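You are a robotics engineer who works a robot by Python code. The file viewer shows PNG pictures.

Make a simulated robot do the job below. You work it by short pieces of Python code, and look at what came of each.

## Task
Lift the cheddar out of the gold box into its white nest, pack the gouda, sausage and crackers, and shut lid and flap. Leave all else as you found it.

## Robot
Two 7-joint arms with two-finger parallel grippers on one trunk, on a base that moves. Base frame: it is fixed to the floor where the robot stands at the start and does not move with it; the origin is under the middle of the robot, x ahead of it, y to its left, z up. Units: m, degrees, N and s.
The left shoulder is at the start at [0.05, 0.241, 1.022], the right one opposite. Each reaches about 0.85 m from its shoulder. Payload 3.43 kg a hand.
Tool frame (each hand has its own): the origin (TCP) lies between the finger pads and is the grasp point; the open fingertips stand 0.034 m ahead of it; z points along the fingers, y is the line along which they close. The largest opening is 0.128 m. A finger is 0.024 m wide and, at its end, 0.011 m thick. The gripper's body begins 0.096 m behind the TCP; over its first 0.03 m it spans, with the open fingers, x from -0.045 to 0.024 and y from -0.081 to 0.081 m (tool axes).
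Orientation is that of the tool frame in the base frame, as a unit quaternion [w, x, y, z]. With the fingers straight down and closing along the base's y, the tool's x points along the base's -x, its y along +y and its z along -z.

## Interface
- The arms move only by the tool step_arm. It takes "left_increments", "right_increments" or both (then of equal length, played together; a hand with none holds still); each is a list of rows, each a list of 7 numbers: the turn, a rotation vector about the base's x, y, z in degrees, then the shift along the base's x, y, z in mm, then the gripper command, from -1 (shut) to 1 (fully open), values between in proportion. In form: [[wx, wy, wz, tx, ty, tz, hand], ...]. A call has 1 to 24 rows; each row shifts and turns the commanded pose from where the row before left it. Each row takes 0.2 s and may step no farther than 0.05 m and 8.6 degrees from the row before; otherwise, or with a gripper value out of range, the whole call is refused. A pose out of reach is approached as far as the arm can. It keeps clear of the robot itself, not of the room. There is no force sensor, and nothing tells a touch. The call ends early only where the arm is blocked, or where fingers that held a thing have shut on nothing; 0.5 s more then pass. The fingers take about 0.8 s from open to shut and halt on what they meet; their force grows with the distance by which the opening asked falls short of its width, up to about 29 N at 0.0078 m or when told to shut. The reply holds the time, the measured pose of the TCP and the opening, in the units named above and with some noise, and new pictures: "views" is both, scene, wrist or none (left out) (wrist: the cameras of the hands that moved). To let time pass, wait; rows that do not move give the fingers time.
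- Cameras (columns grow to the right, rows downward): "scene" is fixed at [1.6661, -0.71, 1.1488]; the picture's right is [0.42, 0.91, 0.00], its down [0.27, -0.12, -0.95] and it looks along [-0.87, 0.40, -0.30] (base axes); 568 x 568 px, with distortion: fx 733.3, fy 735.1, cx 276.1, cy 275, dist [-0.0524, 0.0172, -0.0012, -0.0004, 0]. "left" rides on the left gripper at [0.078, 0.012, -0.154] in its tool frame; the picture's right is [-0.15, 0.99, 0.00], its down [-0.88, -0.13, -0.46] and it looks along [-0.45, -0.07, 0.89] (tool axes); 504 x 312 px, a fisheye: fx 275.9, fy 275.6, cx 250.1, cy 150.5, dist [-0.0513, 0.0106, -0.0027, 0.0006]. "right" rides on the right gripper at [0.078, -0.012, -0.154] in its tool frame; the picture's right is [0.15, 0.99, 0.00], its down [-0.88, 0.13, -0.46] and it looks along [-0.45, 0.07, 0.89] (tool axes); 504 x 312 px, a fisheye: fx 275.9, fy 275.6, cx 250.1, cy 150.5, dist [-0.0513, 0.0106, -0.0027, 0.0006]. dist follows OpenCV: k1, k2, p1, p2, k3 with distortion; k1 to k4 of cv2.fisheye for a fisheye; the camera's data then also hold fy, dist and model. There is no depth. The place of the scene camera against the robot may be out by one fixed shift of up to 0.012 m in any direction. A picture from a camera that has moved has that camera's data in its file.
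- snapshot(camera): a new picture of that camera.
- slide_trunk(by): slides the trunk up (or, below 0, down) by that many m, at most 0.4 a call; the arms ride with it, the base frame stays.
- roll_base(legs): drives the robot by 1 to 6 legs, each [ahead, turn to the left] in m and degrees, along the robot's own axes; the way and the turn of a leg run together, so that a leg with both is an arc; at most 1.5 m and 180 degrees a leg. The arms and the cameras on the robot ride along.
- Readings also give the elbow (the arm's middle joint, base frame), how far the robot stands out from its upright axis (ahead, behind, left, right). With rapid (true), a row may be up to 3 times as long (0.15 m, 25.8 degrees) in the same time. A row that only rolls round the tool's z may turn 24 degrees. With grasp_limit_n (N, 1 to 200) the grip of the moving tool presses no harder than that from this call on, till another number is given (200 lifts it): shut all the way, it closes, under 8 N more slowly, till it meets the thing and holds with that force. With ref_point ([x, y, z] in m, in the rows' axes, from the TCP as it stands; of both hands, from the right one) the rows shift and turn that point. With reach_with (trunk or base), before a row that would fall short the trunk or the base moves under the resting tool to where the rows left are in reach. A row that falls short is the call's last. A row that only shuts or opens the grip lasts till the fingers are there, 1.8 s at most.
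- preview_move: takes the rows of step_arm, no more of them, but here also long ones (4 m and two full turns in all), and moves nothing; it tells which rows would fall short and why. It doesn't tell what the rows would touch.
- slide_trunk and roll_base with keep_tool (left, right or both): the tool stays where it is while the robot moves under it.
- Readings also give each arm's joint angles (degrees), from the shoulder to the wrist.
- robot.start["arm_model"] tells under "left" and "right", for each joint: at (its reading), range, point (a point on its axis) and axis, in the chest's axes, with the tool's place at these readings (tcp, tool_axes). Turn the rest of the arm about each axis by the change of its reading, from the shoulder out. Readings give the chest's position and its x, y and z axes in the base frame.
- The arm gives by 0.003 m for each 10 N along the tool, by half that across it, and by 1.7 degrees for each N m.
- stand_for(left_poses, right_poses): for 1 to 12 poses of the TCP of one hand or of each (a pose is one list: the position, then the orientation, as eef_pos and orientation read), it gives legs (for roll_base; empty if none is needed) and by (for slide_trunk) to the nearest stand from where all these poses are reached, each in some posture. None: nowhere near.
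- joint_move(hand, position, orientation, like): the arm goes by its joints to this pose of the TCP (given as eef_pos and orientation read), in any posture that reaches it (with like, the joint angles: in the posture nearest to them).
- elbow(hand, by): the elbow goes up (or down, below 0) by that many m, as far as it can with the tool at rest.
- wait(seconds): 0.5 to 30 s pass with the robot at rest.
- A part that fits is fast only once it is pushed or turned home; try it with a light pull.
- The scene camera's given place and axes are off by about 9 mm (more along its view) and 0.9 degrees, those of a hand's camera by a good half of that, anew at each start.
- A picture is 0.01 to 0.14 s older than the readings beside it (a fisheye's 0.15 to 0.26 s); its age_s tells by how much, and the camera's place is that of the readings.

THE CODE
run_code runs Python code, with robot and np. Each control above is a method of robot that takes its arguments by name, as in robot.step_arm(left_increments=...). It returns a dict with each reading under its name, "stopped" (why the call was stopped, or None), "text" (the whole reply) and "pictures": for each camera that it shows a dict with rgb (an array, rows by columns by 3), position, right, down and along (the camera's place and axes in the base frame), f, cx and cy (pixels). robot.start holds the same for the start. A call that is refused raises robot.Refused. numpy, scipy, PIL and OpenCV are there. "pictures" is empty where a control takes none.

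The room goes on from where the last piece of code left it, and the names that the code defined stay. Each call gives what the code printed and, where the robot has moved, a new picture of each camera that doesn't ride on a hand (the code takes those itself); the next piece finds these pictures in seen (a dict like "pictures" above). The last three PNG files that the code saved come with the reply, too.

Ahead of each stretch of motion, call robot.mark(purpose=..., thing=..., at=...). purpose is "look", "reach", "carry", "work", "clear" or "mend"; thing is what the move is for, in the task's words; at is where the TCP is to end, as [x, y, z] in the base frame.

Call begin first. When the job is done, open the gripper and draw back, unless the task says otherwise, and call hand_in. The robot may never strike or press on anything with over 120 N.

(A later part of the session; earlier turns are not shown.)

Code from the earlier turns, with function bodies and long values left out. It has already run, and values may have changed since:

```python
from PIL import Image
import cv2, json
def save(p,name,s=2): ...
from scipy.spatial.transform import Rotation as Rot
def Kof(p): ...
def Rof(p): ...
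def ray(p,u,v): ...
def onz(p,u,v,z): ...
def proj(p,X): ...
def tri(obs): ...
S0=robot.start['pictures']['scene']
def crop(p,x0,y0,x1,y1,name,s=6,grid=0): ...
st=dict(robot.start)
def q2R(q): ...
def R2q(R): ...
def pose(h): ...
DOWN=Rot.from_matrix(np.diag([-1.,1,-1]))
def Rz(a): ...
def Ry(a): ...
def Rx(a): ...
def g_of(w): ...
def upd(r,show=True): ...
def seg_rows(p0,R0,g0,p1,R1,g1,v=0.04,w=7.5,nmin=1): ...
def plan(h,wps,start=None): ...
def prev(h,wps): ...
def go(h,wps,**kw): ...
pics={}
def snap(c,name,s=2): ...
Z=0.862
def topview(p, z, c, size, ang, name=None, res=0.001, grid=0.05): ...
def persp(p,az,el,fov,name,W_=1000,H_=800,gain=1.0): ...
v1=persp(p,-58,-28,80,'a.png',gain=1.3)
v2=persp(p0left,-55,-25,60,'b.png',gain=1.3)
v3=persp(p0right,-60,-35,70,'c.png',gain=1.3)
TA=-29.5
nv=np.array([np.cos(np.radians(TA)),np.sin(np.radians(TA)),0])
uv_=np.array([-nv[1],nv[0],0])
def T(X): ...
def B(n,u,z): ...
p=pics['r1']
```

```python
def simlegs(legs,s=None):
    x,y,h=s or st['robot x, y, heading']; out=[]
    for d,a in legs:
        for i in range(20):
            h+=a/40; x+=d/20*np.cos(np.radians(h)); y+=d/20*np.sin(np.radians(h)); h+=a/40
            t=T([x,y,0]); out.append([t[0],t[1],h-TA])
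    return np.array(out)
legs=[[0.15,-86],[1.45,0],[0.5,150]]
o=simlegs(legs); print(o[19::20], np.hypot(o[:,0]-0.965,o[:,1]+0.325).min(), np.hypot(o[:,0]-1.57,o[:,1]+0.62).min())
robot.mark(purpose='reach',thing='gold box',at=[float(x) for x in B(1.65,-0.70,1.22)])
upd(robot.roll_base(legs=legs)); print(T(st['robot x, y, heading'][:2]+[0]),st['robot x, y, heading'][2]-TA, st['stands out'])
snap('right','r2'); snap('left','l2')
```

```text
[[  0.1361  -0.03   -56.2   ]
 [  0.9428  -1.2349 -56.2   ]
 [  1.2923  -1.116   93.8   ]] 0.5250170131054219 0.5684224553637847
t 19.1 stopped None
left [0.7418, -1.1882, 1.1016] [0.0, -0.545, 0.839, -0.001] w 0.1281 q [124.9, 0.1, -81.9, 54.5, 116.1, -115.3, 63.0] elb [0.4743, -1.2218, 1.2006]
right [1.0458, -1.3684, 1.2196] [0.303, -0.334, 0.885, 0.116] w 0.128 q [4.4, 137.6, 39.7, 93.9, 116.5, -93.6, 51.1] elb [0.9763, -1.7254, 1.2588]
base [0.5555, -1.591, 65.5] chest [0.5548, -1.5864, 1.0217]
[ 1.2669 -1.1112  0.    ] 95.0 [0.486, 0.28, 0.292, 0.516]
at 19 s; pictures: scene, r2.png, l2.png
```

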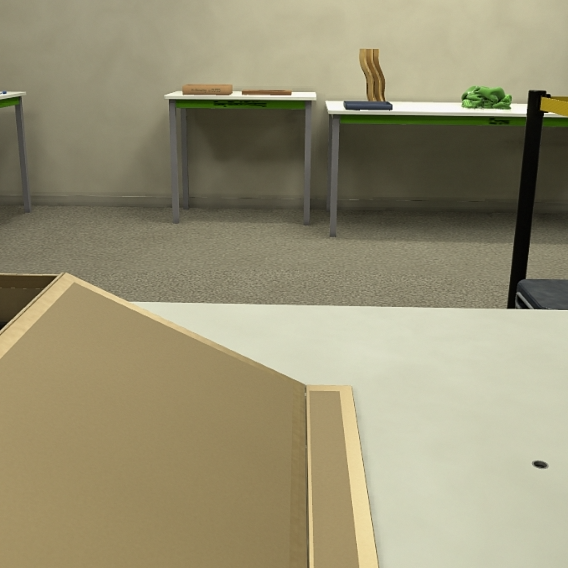

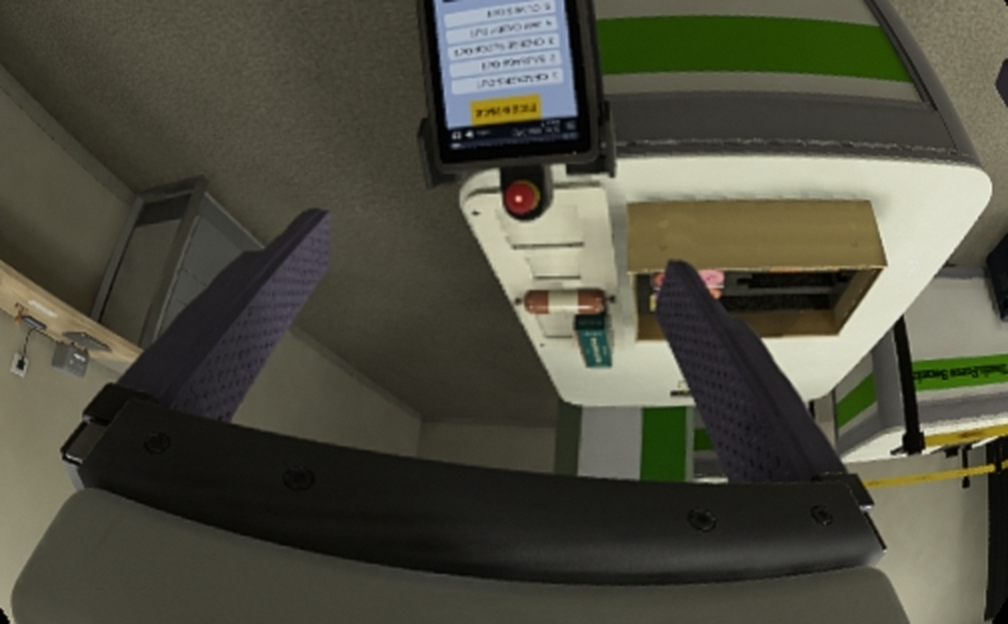

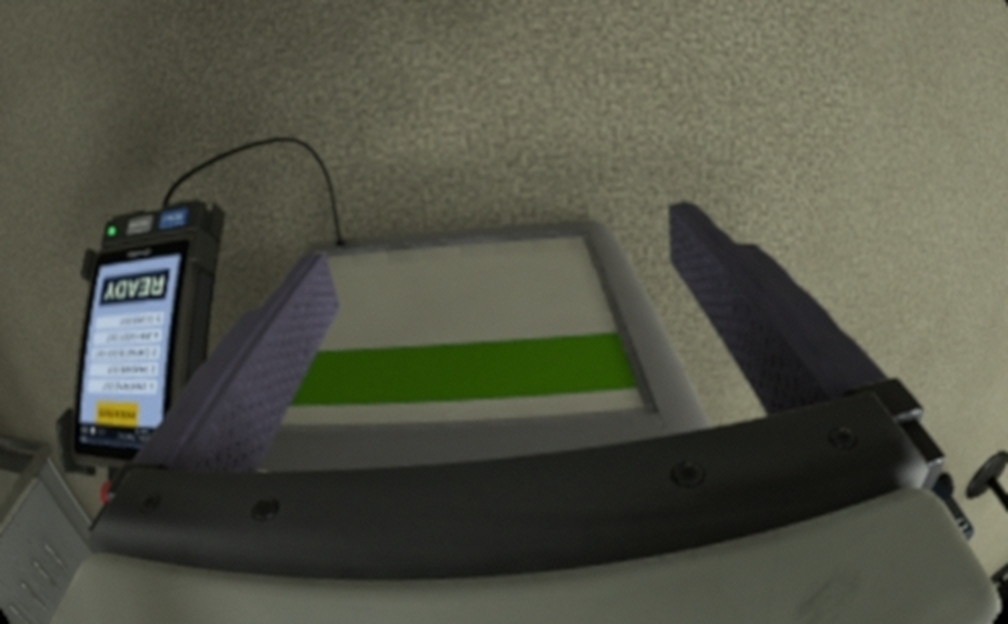

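```python
p=pics['r2'];l=pics['l2']
v5=persp(p,TA+95,-27,70,'a.png',1200,900,gain=1.3)
for nm,a,b in [('estop',(260,99),(52,246)),('screen TL(far right)',(221,79),(39,224)),('yellow',(252,54),(59,207))]:
    X,e=tri([(p,*a),(l,*b)]);print(nm,T(X),e)
for nm,a,b in [('box FL bottom',(435,100),(183,131.5)),('box FL top',(443,132),(177,158)),('box BL top',(419,166),(249,170)),('box BR top',(318,169),(236,197)),('box FR top',(314,137),(182.5,190)),('estop',(260,99),(153,191))]:
    X,e=tri([(p,*a),(pics['r1'],*b)]);print(nm,T(X),e)
for z in (0.70,0.75): print('pend low', T(onz(l,52,107,z)),T(onz(l,112,103,z)))
print('cable',T(onz(l,170,122,0.05)),'cab',T(onz(l,300,112,0.05)),T(onz(l,160,122,0.05)))
a=topview(p,Z,B(1.45,0.2,0),(1.1,1.4),TA+90,'b.png',0.0014);
```

```text
estop [ 1.6465 -0.4047  0.9751] [0.0013, 0.0013]
screen TL(far right) [ 1.7361 -0.4048  0.9148] [0.0006, 0.0006]
yellow [ 1.6626 -0.4397  0.8844] [0.0006, 0.0006]
box FL bottom [ 1.194  -0.2455  0.8695] [0.0033, 0.0033]
box FL top [ 1.1953 -0.2453  0.9679] [0.0014, 0.0014]
box BL top [ 1.1872 -0.012   0.9692] [0.0054, 0.0054]
box BR top [ 1.5352 -0.0027  0.9684] [0.0058, 0.0058]
box FR top [ 1.5454 -0.2386  0.9752] [0.0015, 0.0015]
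estop [ 1.6505 -0.3916  0.9736] [0.0056, 0.0056]
pend low [ 1.7514 -0.618   0.7   ] [ 1.5518 -0.6031  0.7   ]
pend low [ 1.7041 -0.6297  0.75  ] [ 1.5224 -0.6161  0.75  ]
cable [ 1.6335 -0.3049  0.05  ] cab [ 1.0116 -0.3205  0.05  ] [ 1.6855 -0.3089  0.05  ]
at 19 s; pictures: a.png, b.png
```

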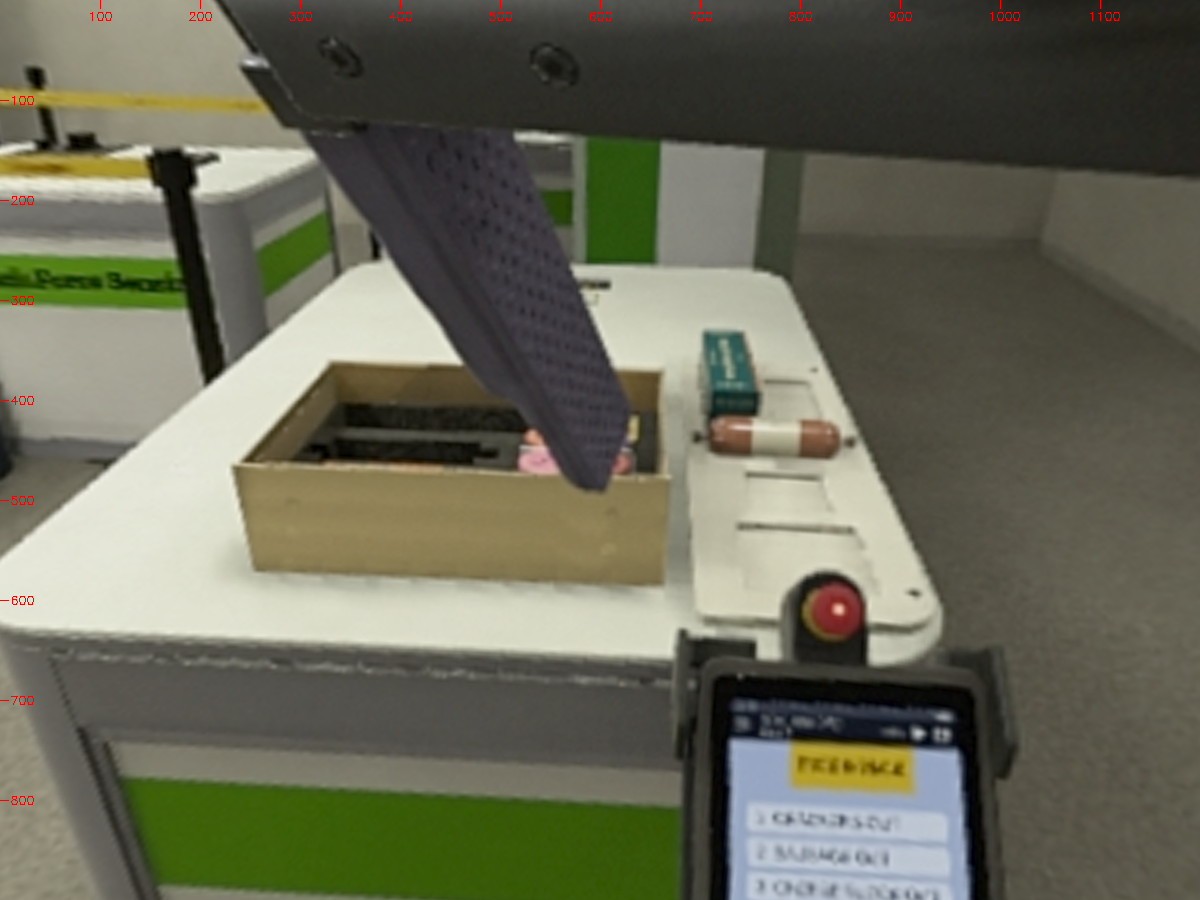

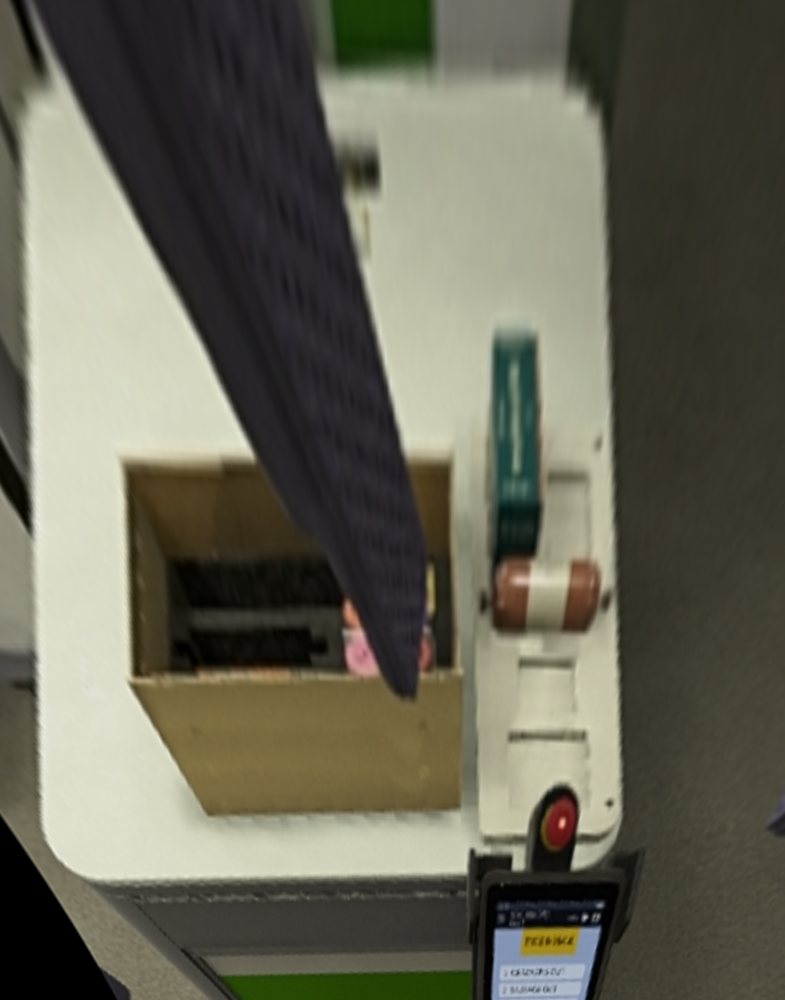

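```python
crop(p0right,280,0,504,90,'a.png',5,20)
for nm,(u,v,z) in dict(w1=(320,24,0.04),w1b=(300,8,.04),w1c=(343,10,.04),w2=(400,45,0.04),w2b=(376,25,.04),w2c=(418,32,.04)).items(): print(nm,onz(p0right,u,v,z))
crop(S0,120,130,340,310,'b.png',5,20)
crop(pics['r1'],385,158,415,188,'c.png',25,5)
def onx(p,u,v,x):
    o,d=ray(p,u,v); return o+d*(x-o[0])/d[0]
for nm,(u,v) in dict(hipL=(153,235),hipR=(289,242),waistL=(181,185),waistR=(303,185),legL=(146,270),legR=(307,298),chestL=(166,100),chestR=(316,100)).items():
    o,d=ray(S0,u,v); t=-(o[:2]@d[:2])/(d[:2]@d[:2]); X=o+t*d; print(nm,X,np.hypot(*X[:2]))
r=robot.stand_for(right_poses=[list(map(float,B(1.62,0.17,0.92)))+R2q(Rz(TA+90)*DOWN),list(map(float,B(1.31,-0.2,0.92)))+R2q(Rz(TA+180)*DOWN),list(map(float,B(1.67,-0.2,0.90)))+R2q(Rz(TA+180)*DOWN)])
print(r)
```

```text
w1 [ 0.1929 -0.0337  0.04  ]
w1b [ 0.1434 -0.1279  0.04  ]
w1c [0.1059 0.054  0.04  ]
w2 [0.1799 0.3634 0.04  ]
w2b [0.1272 0.2189 0.04  ]
w2c [0.0849 0.4506 0.04  ]
hipL [-0.0656 -0.2439  0.7031] 0.2525661267831173
hipR [0.0393 0.0808 0.6743] 0.08988630354116027
waistL [-0.0535 -0.1704  0.8245] 0.17856384117779733
waistR [0.0563 0.1104 0.821 ] 0.12396233206178534
legL [-0.0681 -0.2658  0.6146] 0.274390073146577
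legR [0.0634 0.1221 0.5253] 0.13756311113322686
chestL [-0.0588 -0.198   1.0292] 0.20657474106300158
chestR [0.0717 0.1353 1.0275] 0.15309853760881434
{'stopped': None, 'text': 'legs: None\nby: None', 'legs': None, 'by': None, 'pictures': {}}
at 19 s; pictures: scene, a.png, b.png, c.png
```

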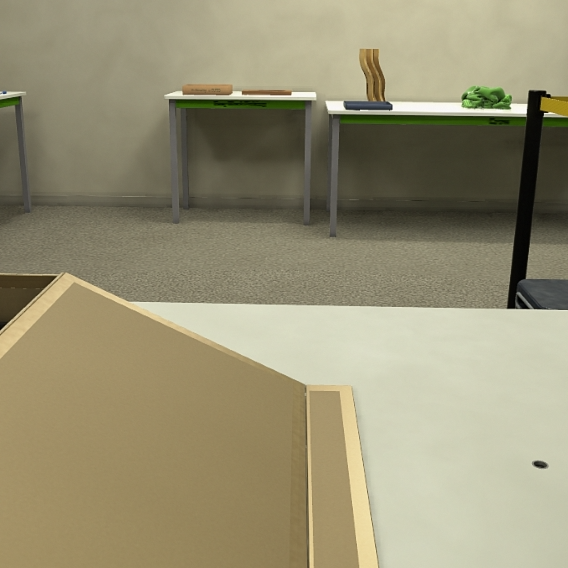

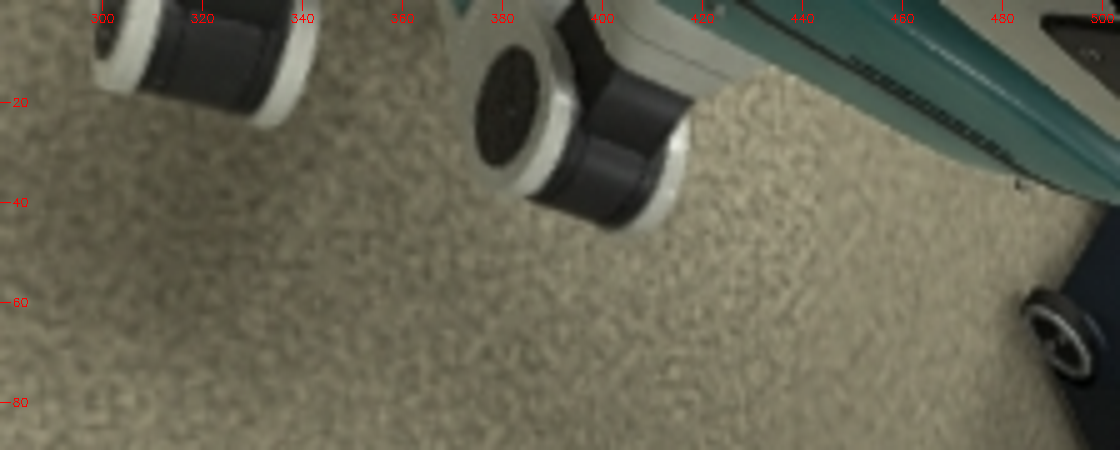

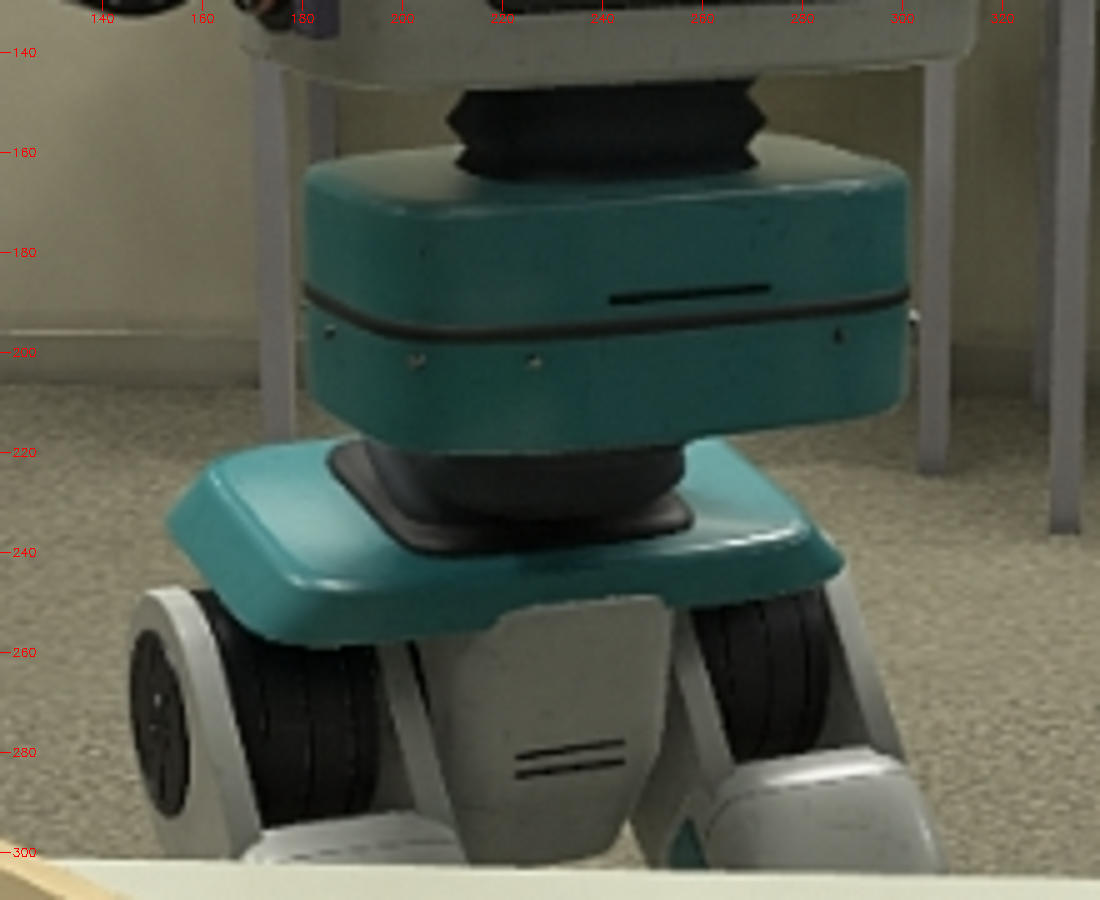

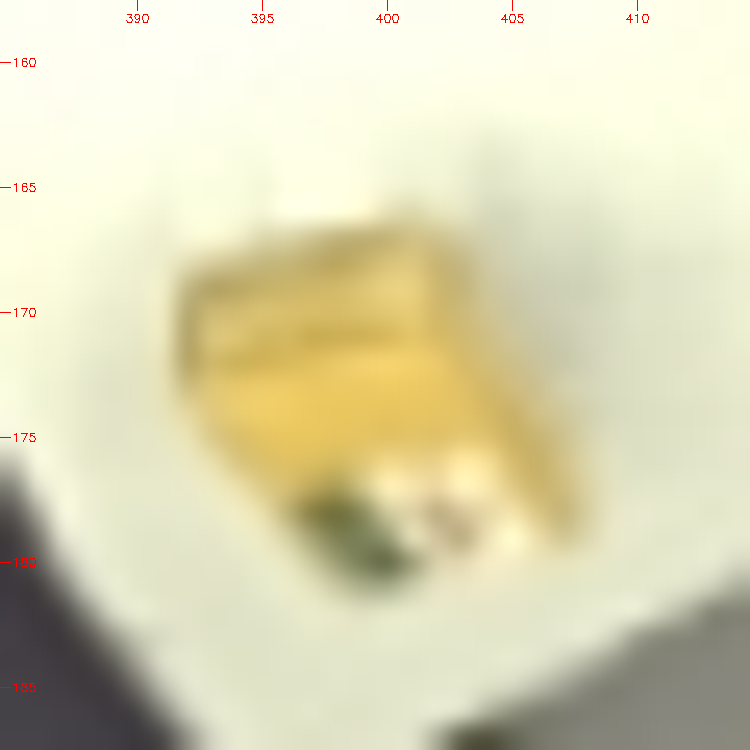

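```python
p=pics['r1'];Z=0.867
for nm,(u,v,z) in dict(b1=(392,168.5,Z),b2=(402,166.5,Z),t1=(391.5,173,Z+.025),t2=(402.5,171.3,Z+.025),t3=(398.5,181.7,Z+.025),t4=(407,180.3,Z+.025)).items(): print(nm,T(onz(p,u,v,z)))
for z in (0.91,0.925,0.94):
    print(z,'cheddar far edge',T(onz(p,189.5,168,z)),T(onz(p,202,169,z)),'from r2',T(onz(v5,325,461,z)),T(onz(v5,450,463,z)))
print('cart wheel',T(onz(p0right,492,67,0.05)),'post',T([0.88,0.807,0]))
X,e=tri([(S0,522,283),(pics['r2'],494,138)]);print(T(X),e)
print(T(onz(pics['l2'],482,262,0.05)),T(onz(pics['l2'],495,238,0.02)), 'cab2', T(onz(p0left,447,124,0.03)))
v6=persp(p,TA-0.5,-19.5,20,'a.png',1200,700,gain=1.6)
v7=persp(pics['r2'],TA+110,-21,28,'b.png',1200,600,gain=1.9)
```

```text
b1 [1.2204 0.6053 0.867 ]
b2 [1.1859 0.6362 0.867 ]
t1 [1.2125 0.5924 0.892 ]
t2 [1.1795 0.6293 0.892 ]
t3 [1.2919 0.7012 0.892 ]
t4 [1.2625 0.7318 0.892 ]
0.91 cheddar far edge [ 1.4332 -0.2156  0.91  ] [ 1.4212 -0.1639  0.91  ] from r2 [ 1.2168 -0.1255  0.91  ] [ 1.3373 -0.119   0.91  ]
0.925 cheddar far edge [ 1.3916 -0.2126  0.925 ] [ 1.3801 -0.1629  0.925 ] from r2 [ 1.2295 -0.153   0.925 ] [ 1.3453 -0.1468  0.925 ]
0.94 cheddar far edge [ 1.35   -0.2096  0.94  ] [ 1.339 -0.162  0.94 ] from r2 [ 1.2423 -0.1805  0.94  ] [ 1.3534 -0.1746  0.94  ]
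cart wheel [-0.4697  0.9651  0.05  ] post [0.3685 1.1357 0.    ]
[0.2251 0.6078 0.5946] [0.058, 0.058]
[-1.3355  1.4471  0.05  ] [-1.3484  1.09    0.02  ] cab2 [0.313  1.4336 0.03  ]
at 19 s; pictures: a.png, b.png
```

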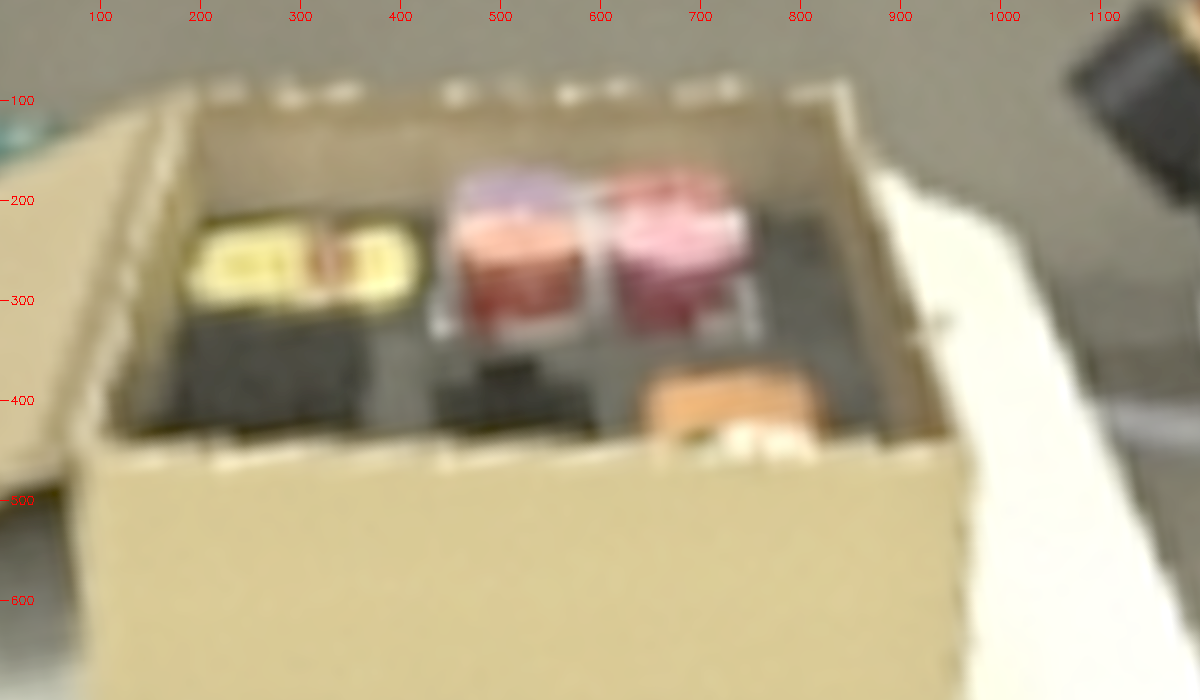

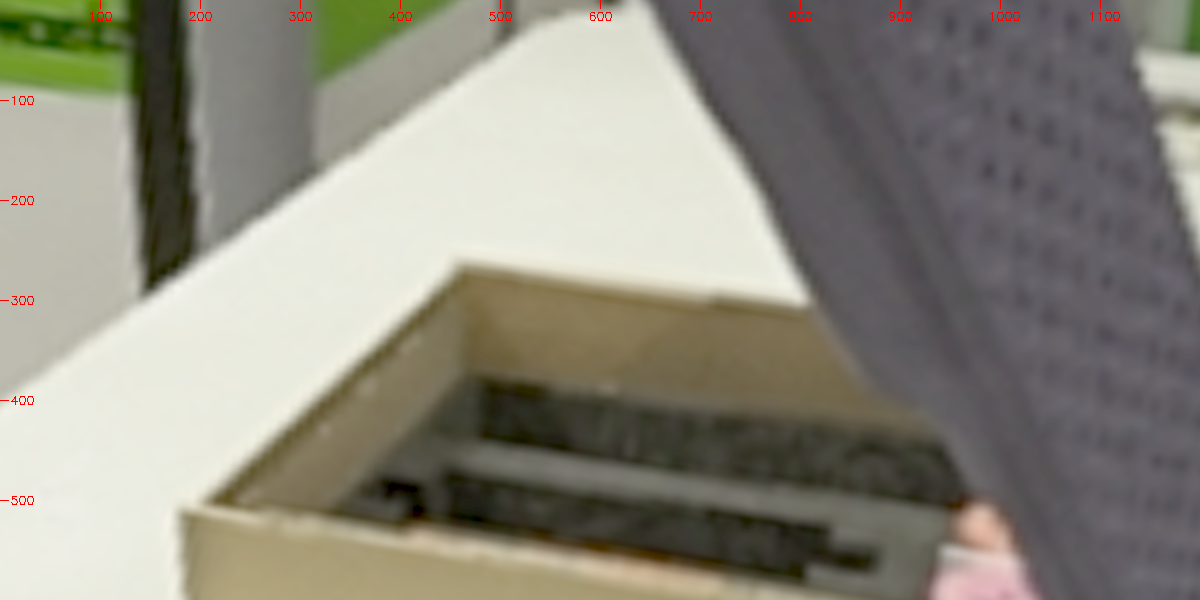

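```python
from scipy.optimize import least_squares
AM=robot.start['arm_model']
def fk(h,q,full=False):
    m=AM[h];R=np.eye(3);t=np.zeros(3);pts=[]
    for i in range(7):
        a=np.array(m['axis'][i]);a=a/np.linalg.norm(a);p=np.array(m['point'][i]);pts.append(R@p+t)
        Ri=Rot.from_rotvec(a*np.radians(q[i]-m['at'][i])).as_matrix()
        t=t+R@(p-Ri@p);R=R@Ri
    P=R@np.array(m['tcp'])+t;Rt=R@np.array(m['tool_axes']).T
    return (P,Rt,pts) if full else (P,Rt)
def chest(): return np.array(st['chest position']),np.array(st['chest axes']).T
c,CR=chest()
for h in('left','right'):
    P,Rt=fk(h,st[h+'_joint angles']);print(c+CR@P-pose(h)[0],(Rot.from_matrix(CR@Rt)*pose(h)[1].inv()).as_rotvec(degrees=True))
def stand(n,u,hd,z): return B(n,u,z),Rz(hd+TA).as_matrix()
def ik(h,P,R,ch,q0,reg=0.0005):
    c,CR=ch;Pl=CR.T@(np.array(P)-c);Rl=CR.T@R.as_matrix();rg=np.array(AM[h]['range']);q0=np.clip(np.array(q0,float),rg[:,0]+2.1,rg[:,1]-2.1)
    def f(q):
        p,r=fk(h,q);return np.r_[(p-Pl)*10,Rot.from_matrix(r@Rl.T).as_rotvec()*2,(q-q0)*reg]
    s=least_squares(f,q0,bounds=(rg[:,0]+2,rg[:,1]-2));r=f(s.x)
    return s.x,np.linalg.norm(r[:3])/10,np.degrees(np.linalg.norm(r[3:6])/2),c+CR@fk(h,s.x,True)[2][3]
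def HR(yaw,pitch=0,roll=0): return Rz(TA+yaw)*Ry(-pitch)*Rx(roll)*DOWN
def chk(h,seq,ch,q=None):
    q=st[h+'_joint angles'] if q is None else q
    for nm,P,R in seq:
        q,e,ea,el=ik(h,B(*P),R,ch,q);print(f'{nm:12s}',np.round(q).astype(int),'err %.3f %.1f'%(e,ea),'elbow',np.round(T(el),2))
    return q
print(T(onz(p0left,485,8,0.05)))
for s in [(0.66,0.40,0,1.08),(0.65,0.35,-15,1.08)]:
    print(s);chk('left',[('above',(1.236,0.663,1.02),HR(51)),('grasp',(1.236,0.663,0.905),HR(51))],stand(*s))
for s in [(1.30,-0.63,100,1.1),(1.30,-0.65,115,1.1),(1.30,-0.66,130,1.1)]:
    print(s);chk('left',[('above',(1.296,-0.187,1.05),HR(0)),('slot',(1.296,-0.187,0.945),HR(0))],stand(*s))
    chk('right',[('above',(1.296,-0.187,1.05),HR(180)),('slot',(1.296,-0.187,0.945),HR(180)),('nest',(1.67,-0.2,0.92),HR(180)),('saus',(1.665,0.03,0.91),HR(180)),('sslot',(1.30,-0.12,0.93),HR(180)),('crack',(1.62,0.17,0.94),HR(90)),('crack15',(1.62,0.17,0.94),HR(90,15)),('cslot',(1.32,-0.05,0.96),HR(180,15)),('cslot0',(1.32,-0.05,0.96),HR(0,15))],stand(*s))
```

```text
[ 0.0003  0.0007 -0.0001] [ 0.1083  0.0726 -0.0348]
[-0.0001  0.0008  0.0008] [ 0.0758 -0.1611 -0.0957]
[-0.4704  1.3397  0.05  ]
(0.66, 0.4, 0, 1.08)
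above        [ 112   30  -97   57  103 -104   78] err 0.000 0.0 elbow [0.97 0.78 1.18]
grasp        [102  35 -99  67 100 -91  83] err 0.000 0.0 elbow [0.97 0.8  1.13]
(0.65, 0.35, -15, 1.08)
above        [ 116   60  -97   73   98 -109   79] err 0.000 0.0 elbow [0.98 0.78 1.15]
grasp        [ 106   66 -101   82   96  -94   82] err 0.000 0.0 elbow [0.97 0.8  1.12]
(1.3, -0.63, 100, 1.1)
above        [ 110   -4  -81   67  105 -104  -26] err 0.000 0.0 elbow [ 1.04 -0.33  1.21]
slot         [100  -1 -87  76  99 -95 -22] err 0.000 0.0 elbow [ 1.03 -0.32  1.15]
above        [-64 145  90 102 114 -90 -11] err 0.028 9.6 elbow [ 1.65 -0.28  1.22]
slot         [-64 145  74 109 109 -74 -10] err 0.027 8.7 elbow [ 1.65 -0.27  1.21]
nest         [-63  93  73 113  95 -98 -54] err 0.000 0.0 elbow [ 1.83 -0.45  1.11]
saus         [-64 145  27  44 140 -76 -89] err 0.003 0.9 elbow [ 1.65 -0.27  1.2 ]
sslot        [-64 145  68 101 109 -69 -20] err 0.036 11.4 elbow [ 1.65 -0.27  1.21]
crack        [-64 145  37  45 130 -62   7] err 0.065 19.7 elbow [ 1.65 -0.27  1.2 ]
crack15      [-64 145  36  47 129 -53   9] err 0.041 11.4 elbow [ 1.65 -0.27  1.2 ]
cslot        [-64 145  65  85 121 -65 -38] err 0.021 6.6 elbow [ 1.65 -0.27  1.21]
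cslot0       [-64 145  71  93 103 -78 153] err 0.062 20.8 elbow [ 1.65 -0.27  1.21]
(1.3, -0.65, 115, 1.1)
above        [117 -21 -90  49 115 -95 -43] err 0.013 4.4 elbow [ 1.07 -0.42  1.23]
slot         [102 -21 -90  55 102 -90 -39] err 0.008 2.6 elbow [ 1.06 -0.4   1.16]
above        [-37 144  55 101 130 -85 -15] err 0.000 0.0 elbow [ 1.58 -0.28  1.3 ]
slot         [-46 143  50 110 120 -71 -10] err 0.000 0.0 elbow [ 1.58 -0.25  1.27]
nest         [ 17 137 -45 117 127 -57 -75] err 0.000 0.0 elbow [ 1.72 -0.45  1.31]
saus         [-46 134  -5  55 152 -70 -95] err 0.000 0.1 elbow [ 1.63 -0.26  1.23]
sslot        [-50 145  45  97 121 -70 -22] err 0.000 0.0 elbow [ 1.56 -0.24  1.26]
crack        [-64 143   2  29 162 -71  -6] err 0.038 12.2 elbow [ 1.57 -0.21  1.19]
crack15      [-64 141   4  30 162 -63  -7] err 0.012 3.9 elbow [ 1.58 -0.22  1.19]
cslot        [-42 145  27  85 145 -59 -50] err 0.000 0.0 elbow [ 1.57 -0.26  1.28]
cslot0       [-64 145  65  79 106 -95 153] err 0.012 4.1 elbow [ 1.54 -0.22  1.21]
(1.3, -0.66, 130, 1.1)
above        [120 -21 -90  62 119 -77 -46] err 0.051 16.9 elbow [ 1.03 -0.51  1.24]
slot         [103 -21 -90  67 102 -74 -42] err 0.049 16.0 elbow [ 1.01 -0.48  1.16]
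above        [-21 124  42 113 126 -91  -8] err 0.000 0.0 elbow [ 1.59 -0.25  1.27]
slot         [-30 121  35 122 113 -78  -4] err 0.000 0.0 elbow [ 1.59 -0.22  1.24]
nest         [ 46 145 -73 118 117 -66 -78] err 0.000 0.1 elbow [ 1.71 -0.47  1.27]
saus         [ 54  95 -49  63  91 -95 -81] err 0.000 0.1 elbow [ 1.69 -0.27  1.12]
sslot        [  69   65  -51  110   88 -111   -9] err 0.000 0.0 elbow [ 1.57 -0.18  1.06]
crack        [ 99  58 -70   8  63 -91 -11] err 0.021 7.3 elbow [ 1.53 -0.17  1.14]
crack15      [ 93  68 -67  26  68 -87  -4] err 0.000 0.0 elbow [ 1.58 -0.18  1.11]
cslot        [ 85  77 -68  98  98 -94 -28] err 0.000 0.0 elbow [ 1.62 -0.21  1.1 ]
cslot0       [ 103   58  -92   88   91 -113  159] err 0.000 0.0 elbow [ 1.53 -0.17  1.14]
at 19 s; pictures: none, as the robot has not moved
```

```python
legs=[[0.12,58],[0.62,0],[0.72,-63],[0.30,0],[0.46,-90]]
o=simlegs(legs); print(o[19::20], np.hypot(o[:,0]-0.955,o[:,1]+0.33).min())
```

```text
[[  1.2026  -1.0159 153.    ]
 [  0.6502  -0.7344 153.    ]
 [  0.2926  -0.1509  90.    ]
 [  0.2926   0.1491  90.    ]
 [  0.5856   0.442    0.    ]] 0.4987317289723557
at 19 s; pictures: none, as the robot has not moved
```

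```python
legs=[[0.12,56],[0.62,0],[0.70,-61],[0.26,0],[0.46,-90]]
o=simlegs(legs); print(o[19::20], np.hypot(o[:,0]-0.955,o[:,1]+0.33).min())
def L(x): return [float(v) for v in x]
def base(): b=st['robot x, y, heading']; c,CR=chest(); print('base T',T(b[:2]+[0])[:2],b[2]-TA,'chest T',T(c),np.degrees(np.arctan2(CR[1,0],CR[0,0]))-TA,st['stands out'])
robot.mark(purpose='reach',thing='gouda',at=L(B(1.236,0.663,0.905)))
upd(robot.slide_trunk(by=0.13),False)
upd(robot.roll_base(legs=legs)); base()
snap('right','r3'); snap('left','l3')
```

```text
[[  1.2041  -1.0145 151.    ]
 [  0.6619  -0.7139 151.    ]
 [  0.3231  -0.1388  90.    ]
 [  0.3231   0.1212  90.    ]
 [  0.616    0.4141   0.    ]] 0.47796723165441296
t 36.1 stopped None
left [1.1045, -0.164, 1.232] [0.0, 0.251, 0.968, -0.001] w 0.1281 q [124.9, 0.0, -81.7, 54.4, 116.0, -115.4, 63.0] elb [1.0975, 0.1022, 1.3297]
right [0.9003, -0.4506, 1.35] [0.291, 0.427, 0.844, -0.146] w 0.128 q [4.5, 137.6, 39.5, 93.9, 116.6, -93.5, 51.1] elb [0.5511, -0.3509, 1.391]
base [0.7252, 0.0563, -29.1] chest [0.7237, 0.0572, 1.1506]
base T [0.6035 0.4061] 0.3999999999999986 chest T [0.6017 0.4062 1.1506] 0.4231364694424755 [0.486, 0.28, 0.292, 0.515]
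at 36 s; pictures: scene, r3.png, l3.png
```

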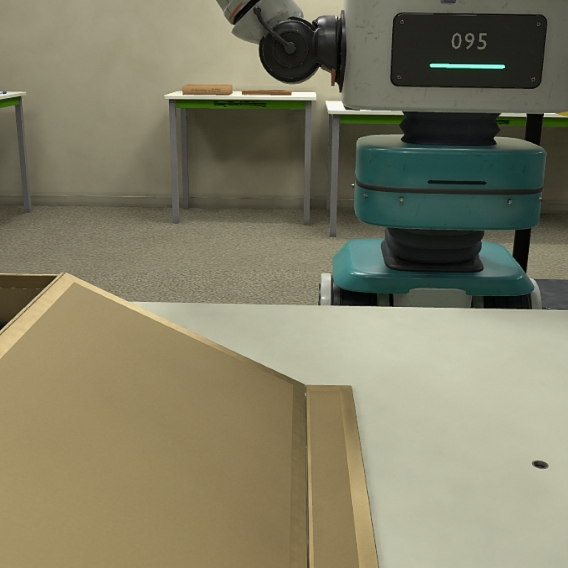

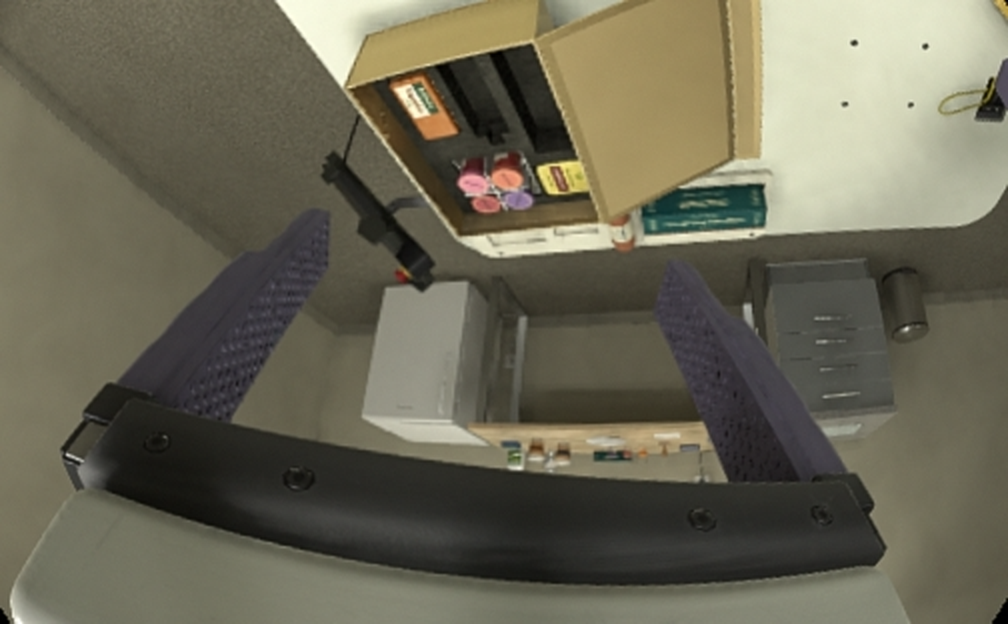

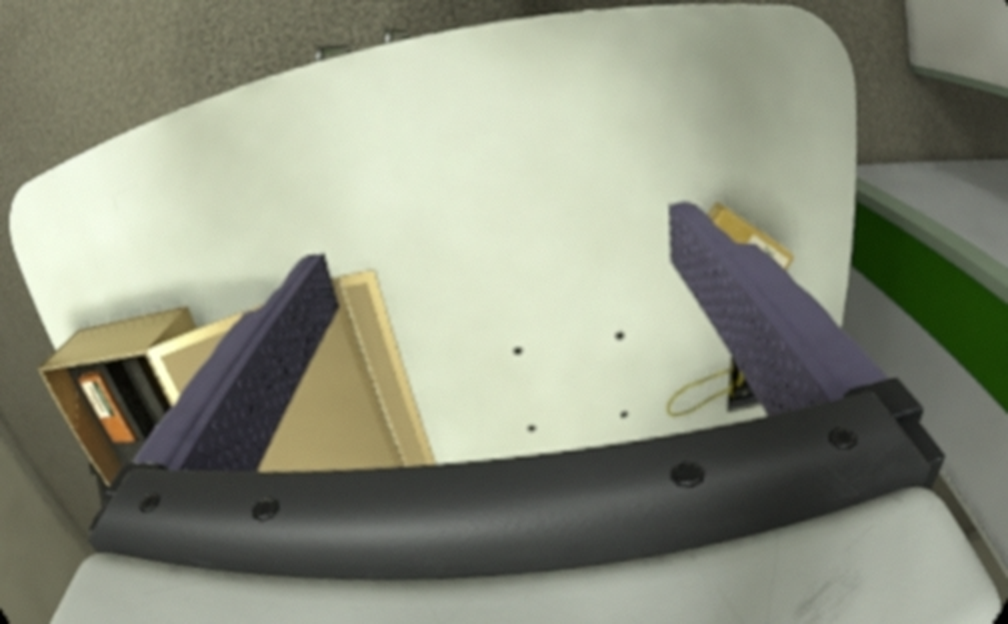

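```python
r3,l3=pics['r3'],pics['l3']
def blob(p,u,v,r=4):
    g=p['rgb'].astype(float).mean(2);u0,v0=int(round(u)),int(round(v));w=g[v0-r:v0+r+1,u0-r:u0+r+1];w=np.clip(np.median(w)-w-10,0,None)
    yy,xx=np.mgrid[-r:r+1,-r:r+1];return u0+(w*xx).sum()/w.sum(),v0+(w*yy).sum()/w.sum()
HL=[blob(l3,u/2,v/2) for u,v in[(517,350),(619,335),(531,428),(624,414)]]
HRr=[blob(r3,u/2,v/2) for u,v in[(854,43),(925,46),(845,104),(910,105)]]
for a,b in zip(HL,HRr):
    X,e=tri([(l3,*a),(r3,*b)]);print(T(X),e)
print(T(tri([(l3,*HL[0]),(S0,540,464)])[0]))
for z in(0.89,0.9): print(T(onz(l3,360,102,z)),T(onz(l3,396.5,128,z)))
v8=persp(r3,TA-10,-44,50,'a.png',1200,900,gain=1.5)
crop(l3,320,85,410,150,'b.png',12,10)
ch=chest()
chk('left',[('above',(1.215,0.655,1.02),HR(51)),('grasp',(1.225,0.663,0.905),HR(51))],ch)
prev('left',[dict(p=B(1.215,0.655,1.02),R=HR(51)),dict(p=B(1.225,0.663,0.905))]);
```

```text
[1.2909 0.3851 0.8693] [0.002, 0.002]
[1.2864 0.4992 0.8718] [0.0019, 0.0019]
[1.4049 0.3881 0.8699] [0.0021, 0.0021]
[1.3995 0.5023 0.8727] [0.002, 0.002]
[1.2996 0.3747 0.8467]
[1.1384 0.6083 0.89  ] [1.2051 0.6999 0.89  ]
[1.1349 0.6043 0.9   ] [1.2002 0.6941 0.9   ]
above        [104  23 -98  47 101 -97  74] err 0.000 0.0 elbow [0.93 0.75 1.22]
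grasp        [  93   24 -101   47   98  -85   73] err 0.000 0.0 elbow [0.94 0.76 1.16]
every row is in reach
at 36 s; pictures: scene, a.png, b.png
```

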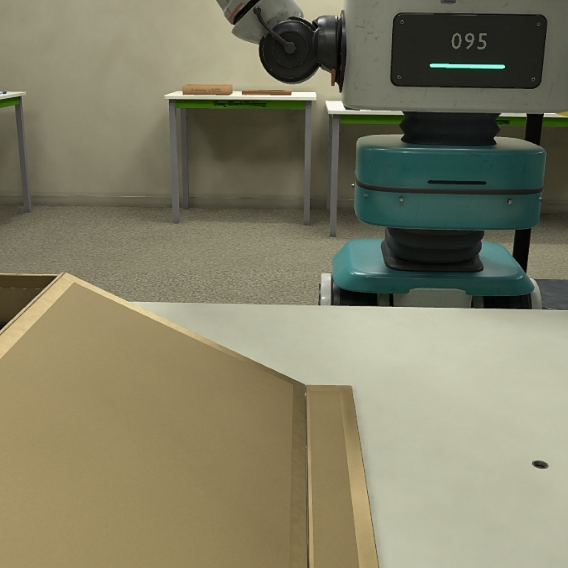

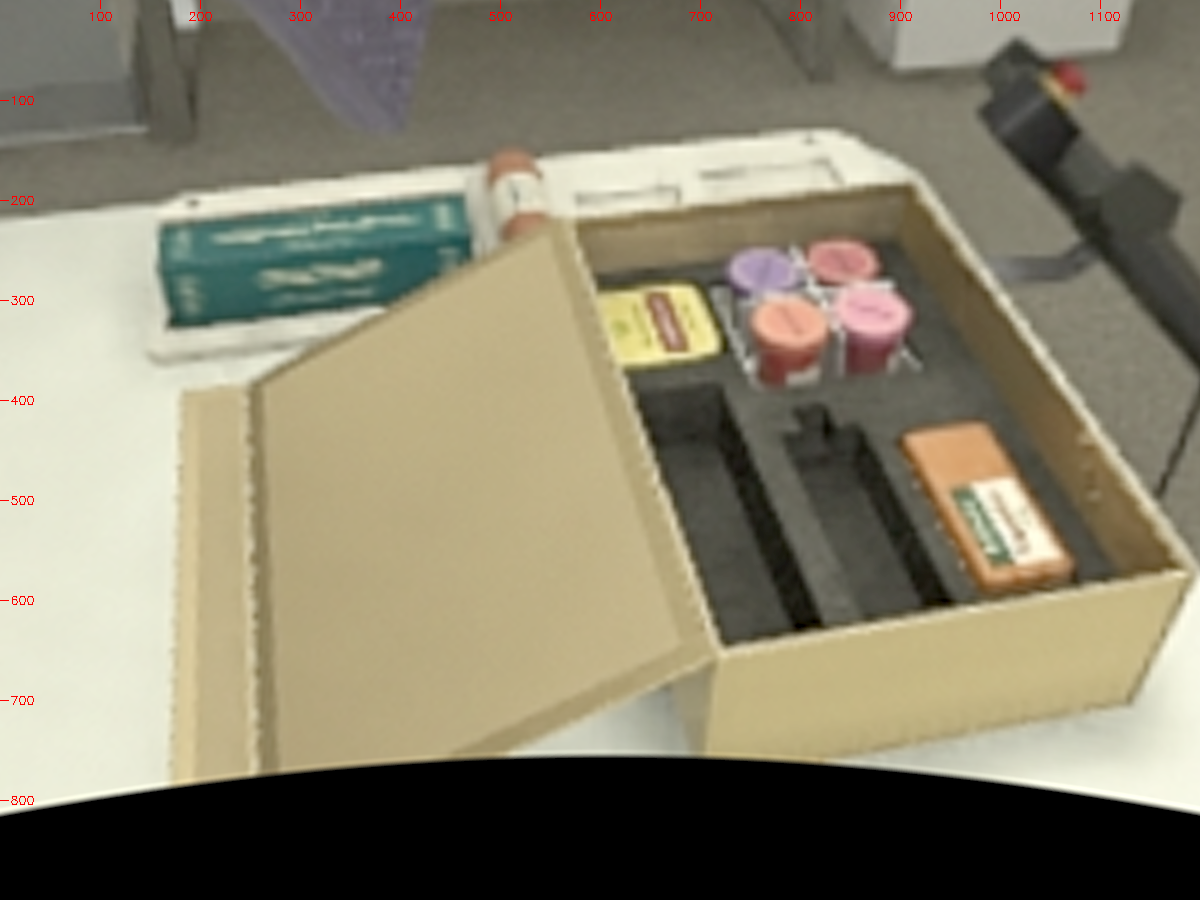

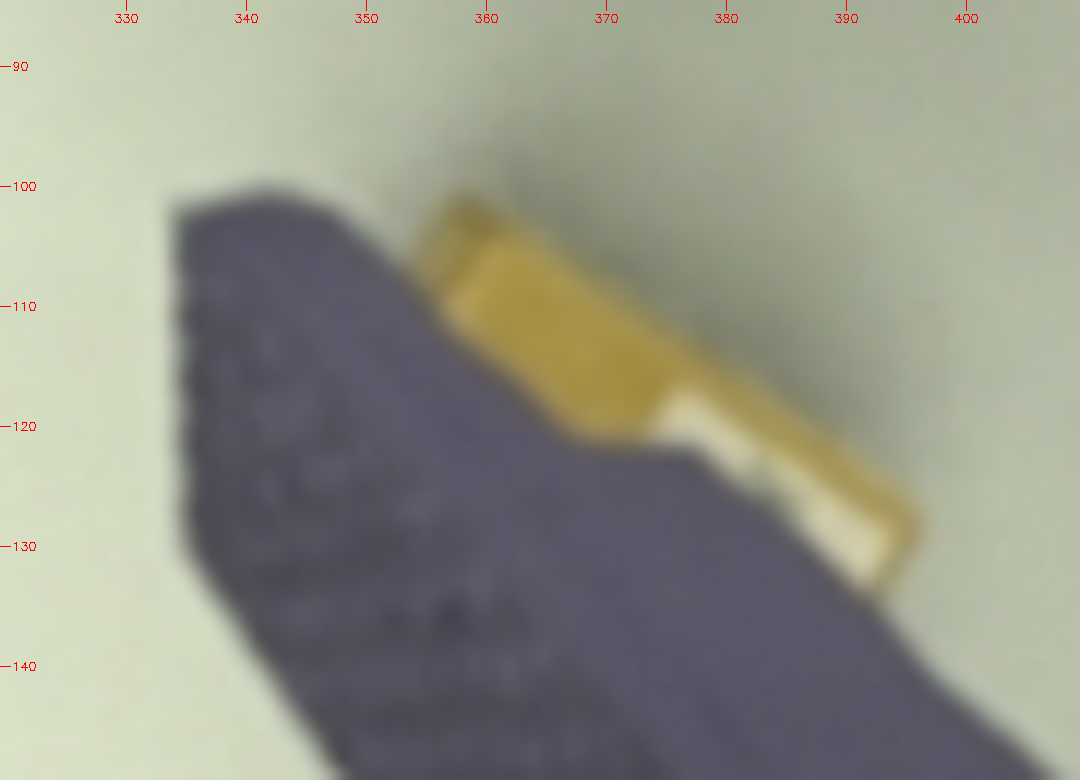

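```python
robot.mark(purpose='reach',thing='gouda',at=L(B(1.187,0.636,0.915)))
go('left',[dict(p=B(1.187,0.636,1.01),R=HR(54),g=g_of(0.085))])
l4=snap('left','l4'); r4=snap('right','r4')
crop(l4,180,40,320,200,'a.png',6,10)
```

```text
t 38.3 stopped None
left [1.3503, -0.0298, 1.0099] [-0.002, -0.214, 0.977, -0.002] w 0.085 q [108.7, 27.1, -108.0, 60.2, 109.1, -90.4, 84.4] elb [1.1832, 0.2198, 1.2381]
right [0.9003, -0.4511, 1.35] [0.291, 0.427, 0.844, -0.145] w 0.128 q [4.5, 137.6, 39.5, 93.9, 116.6, -93.6, 51.1] elb [0.5511, -0.3509, 1.391]
base [0.7254, 0.0562, -29.1] chest [0.7239, 0.0569, 1.1505]
at 38 s; pictures: scene, l4.png, r4.png, a.png
```

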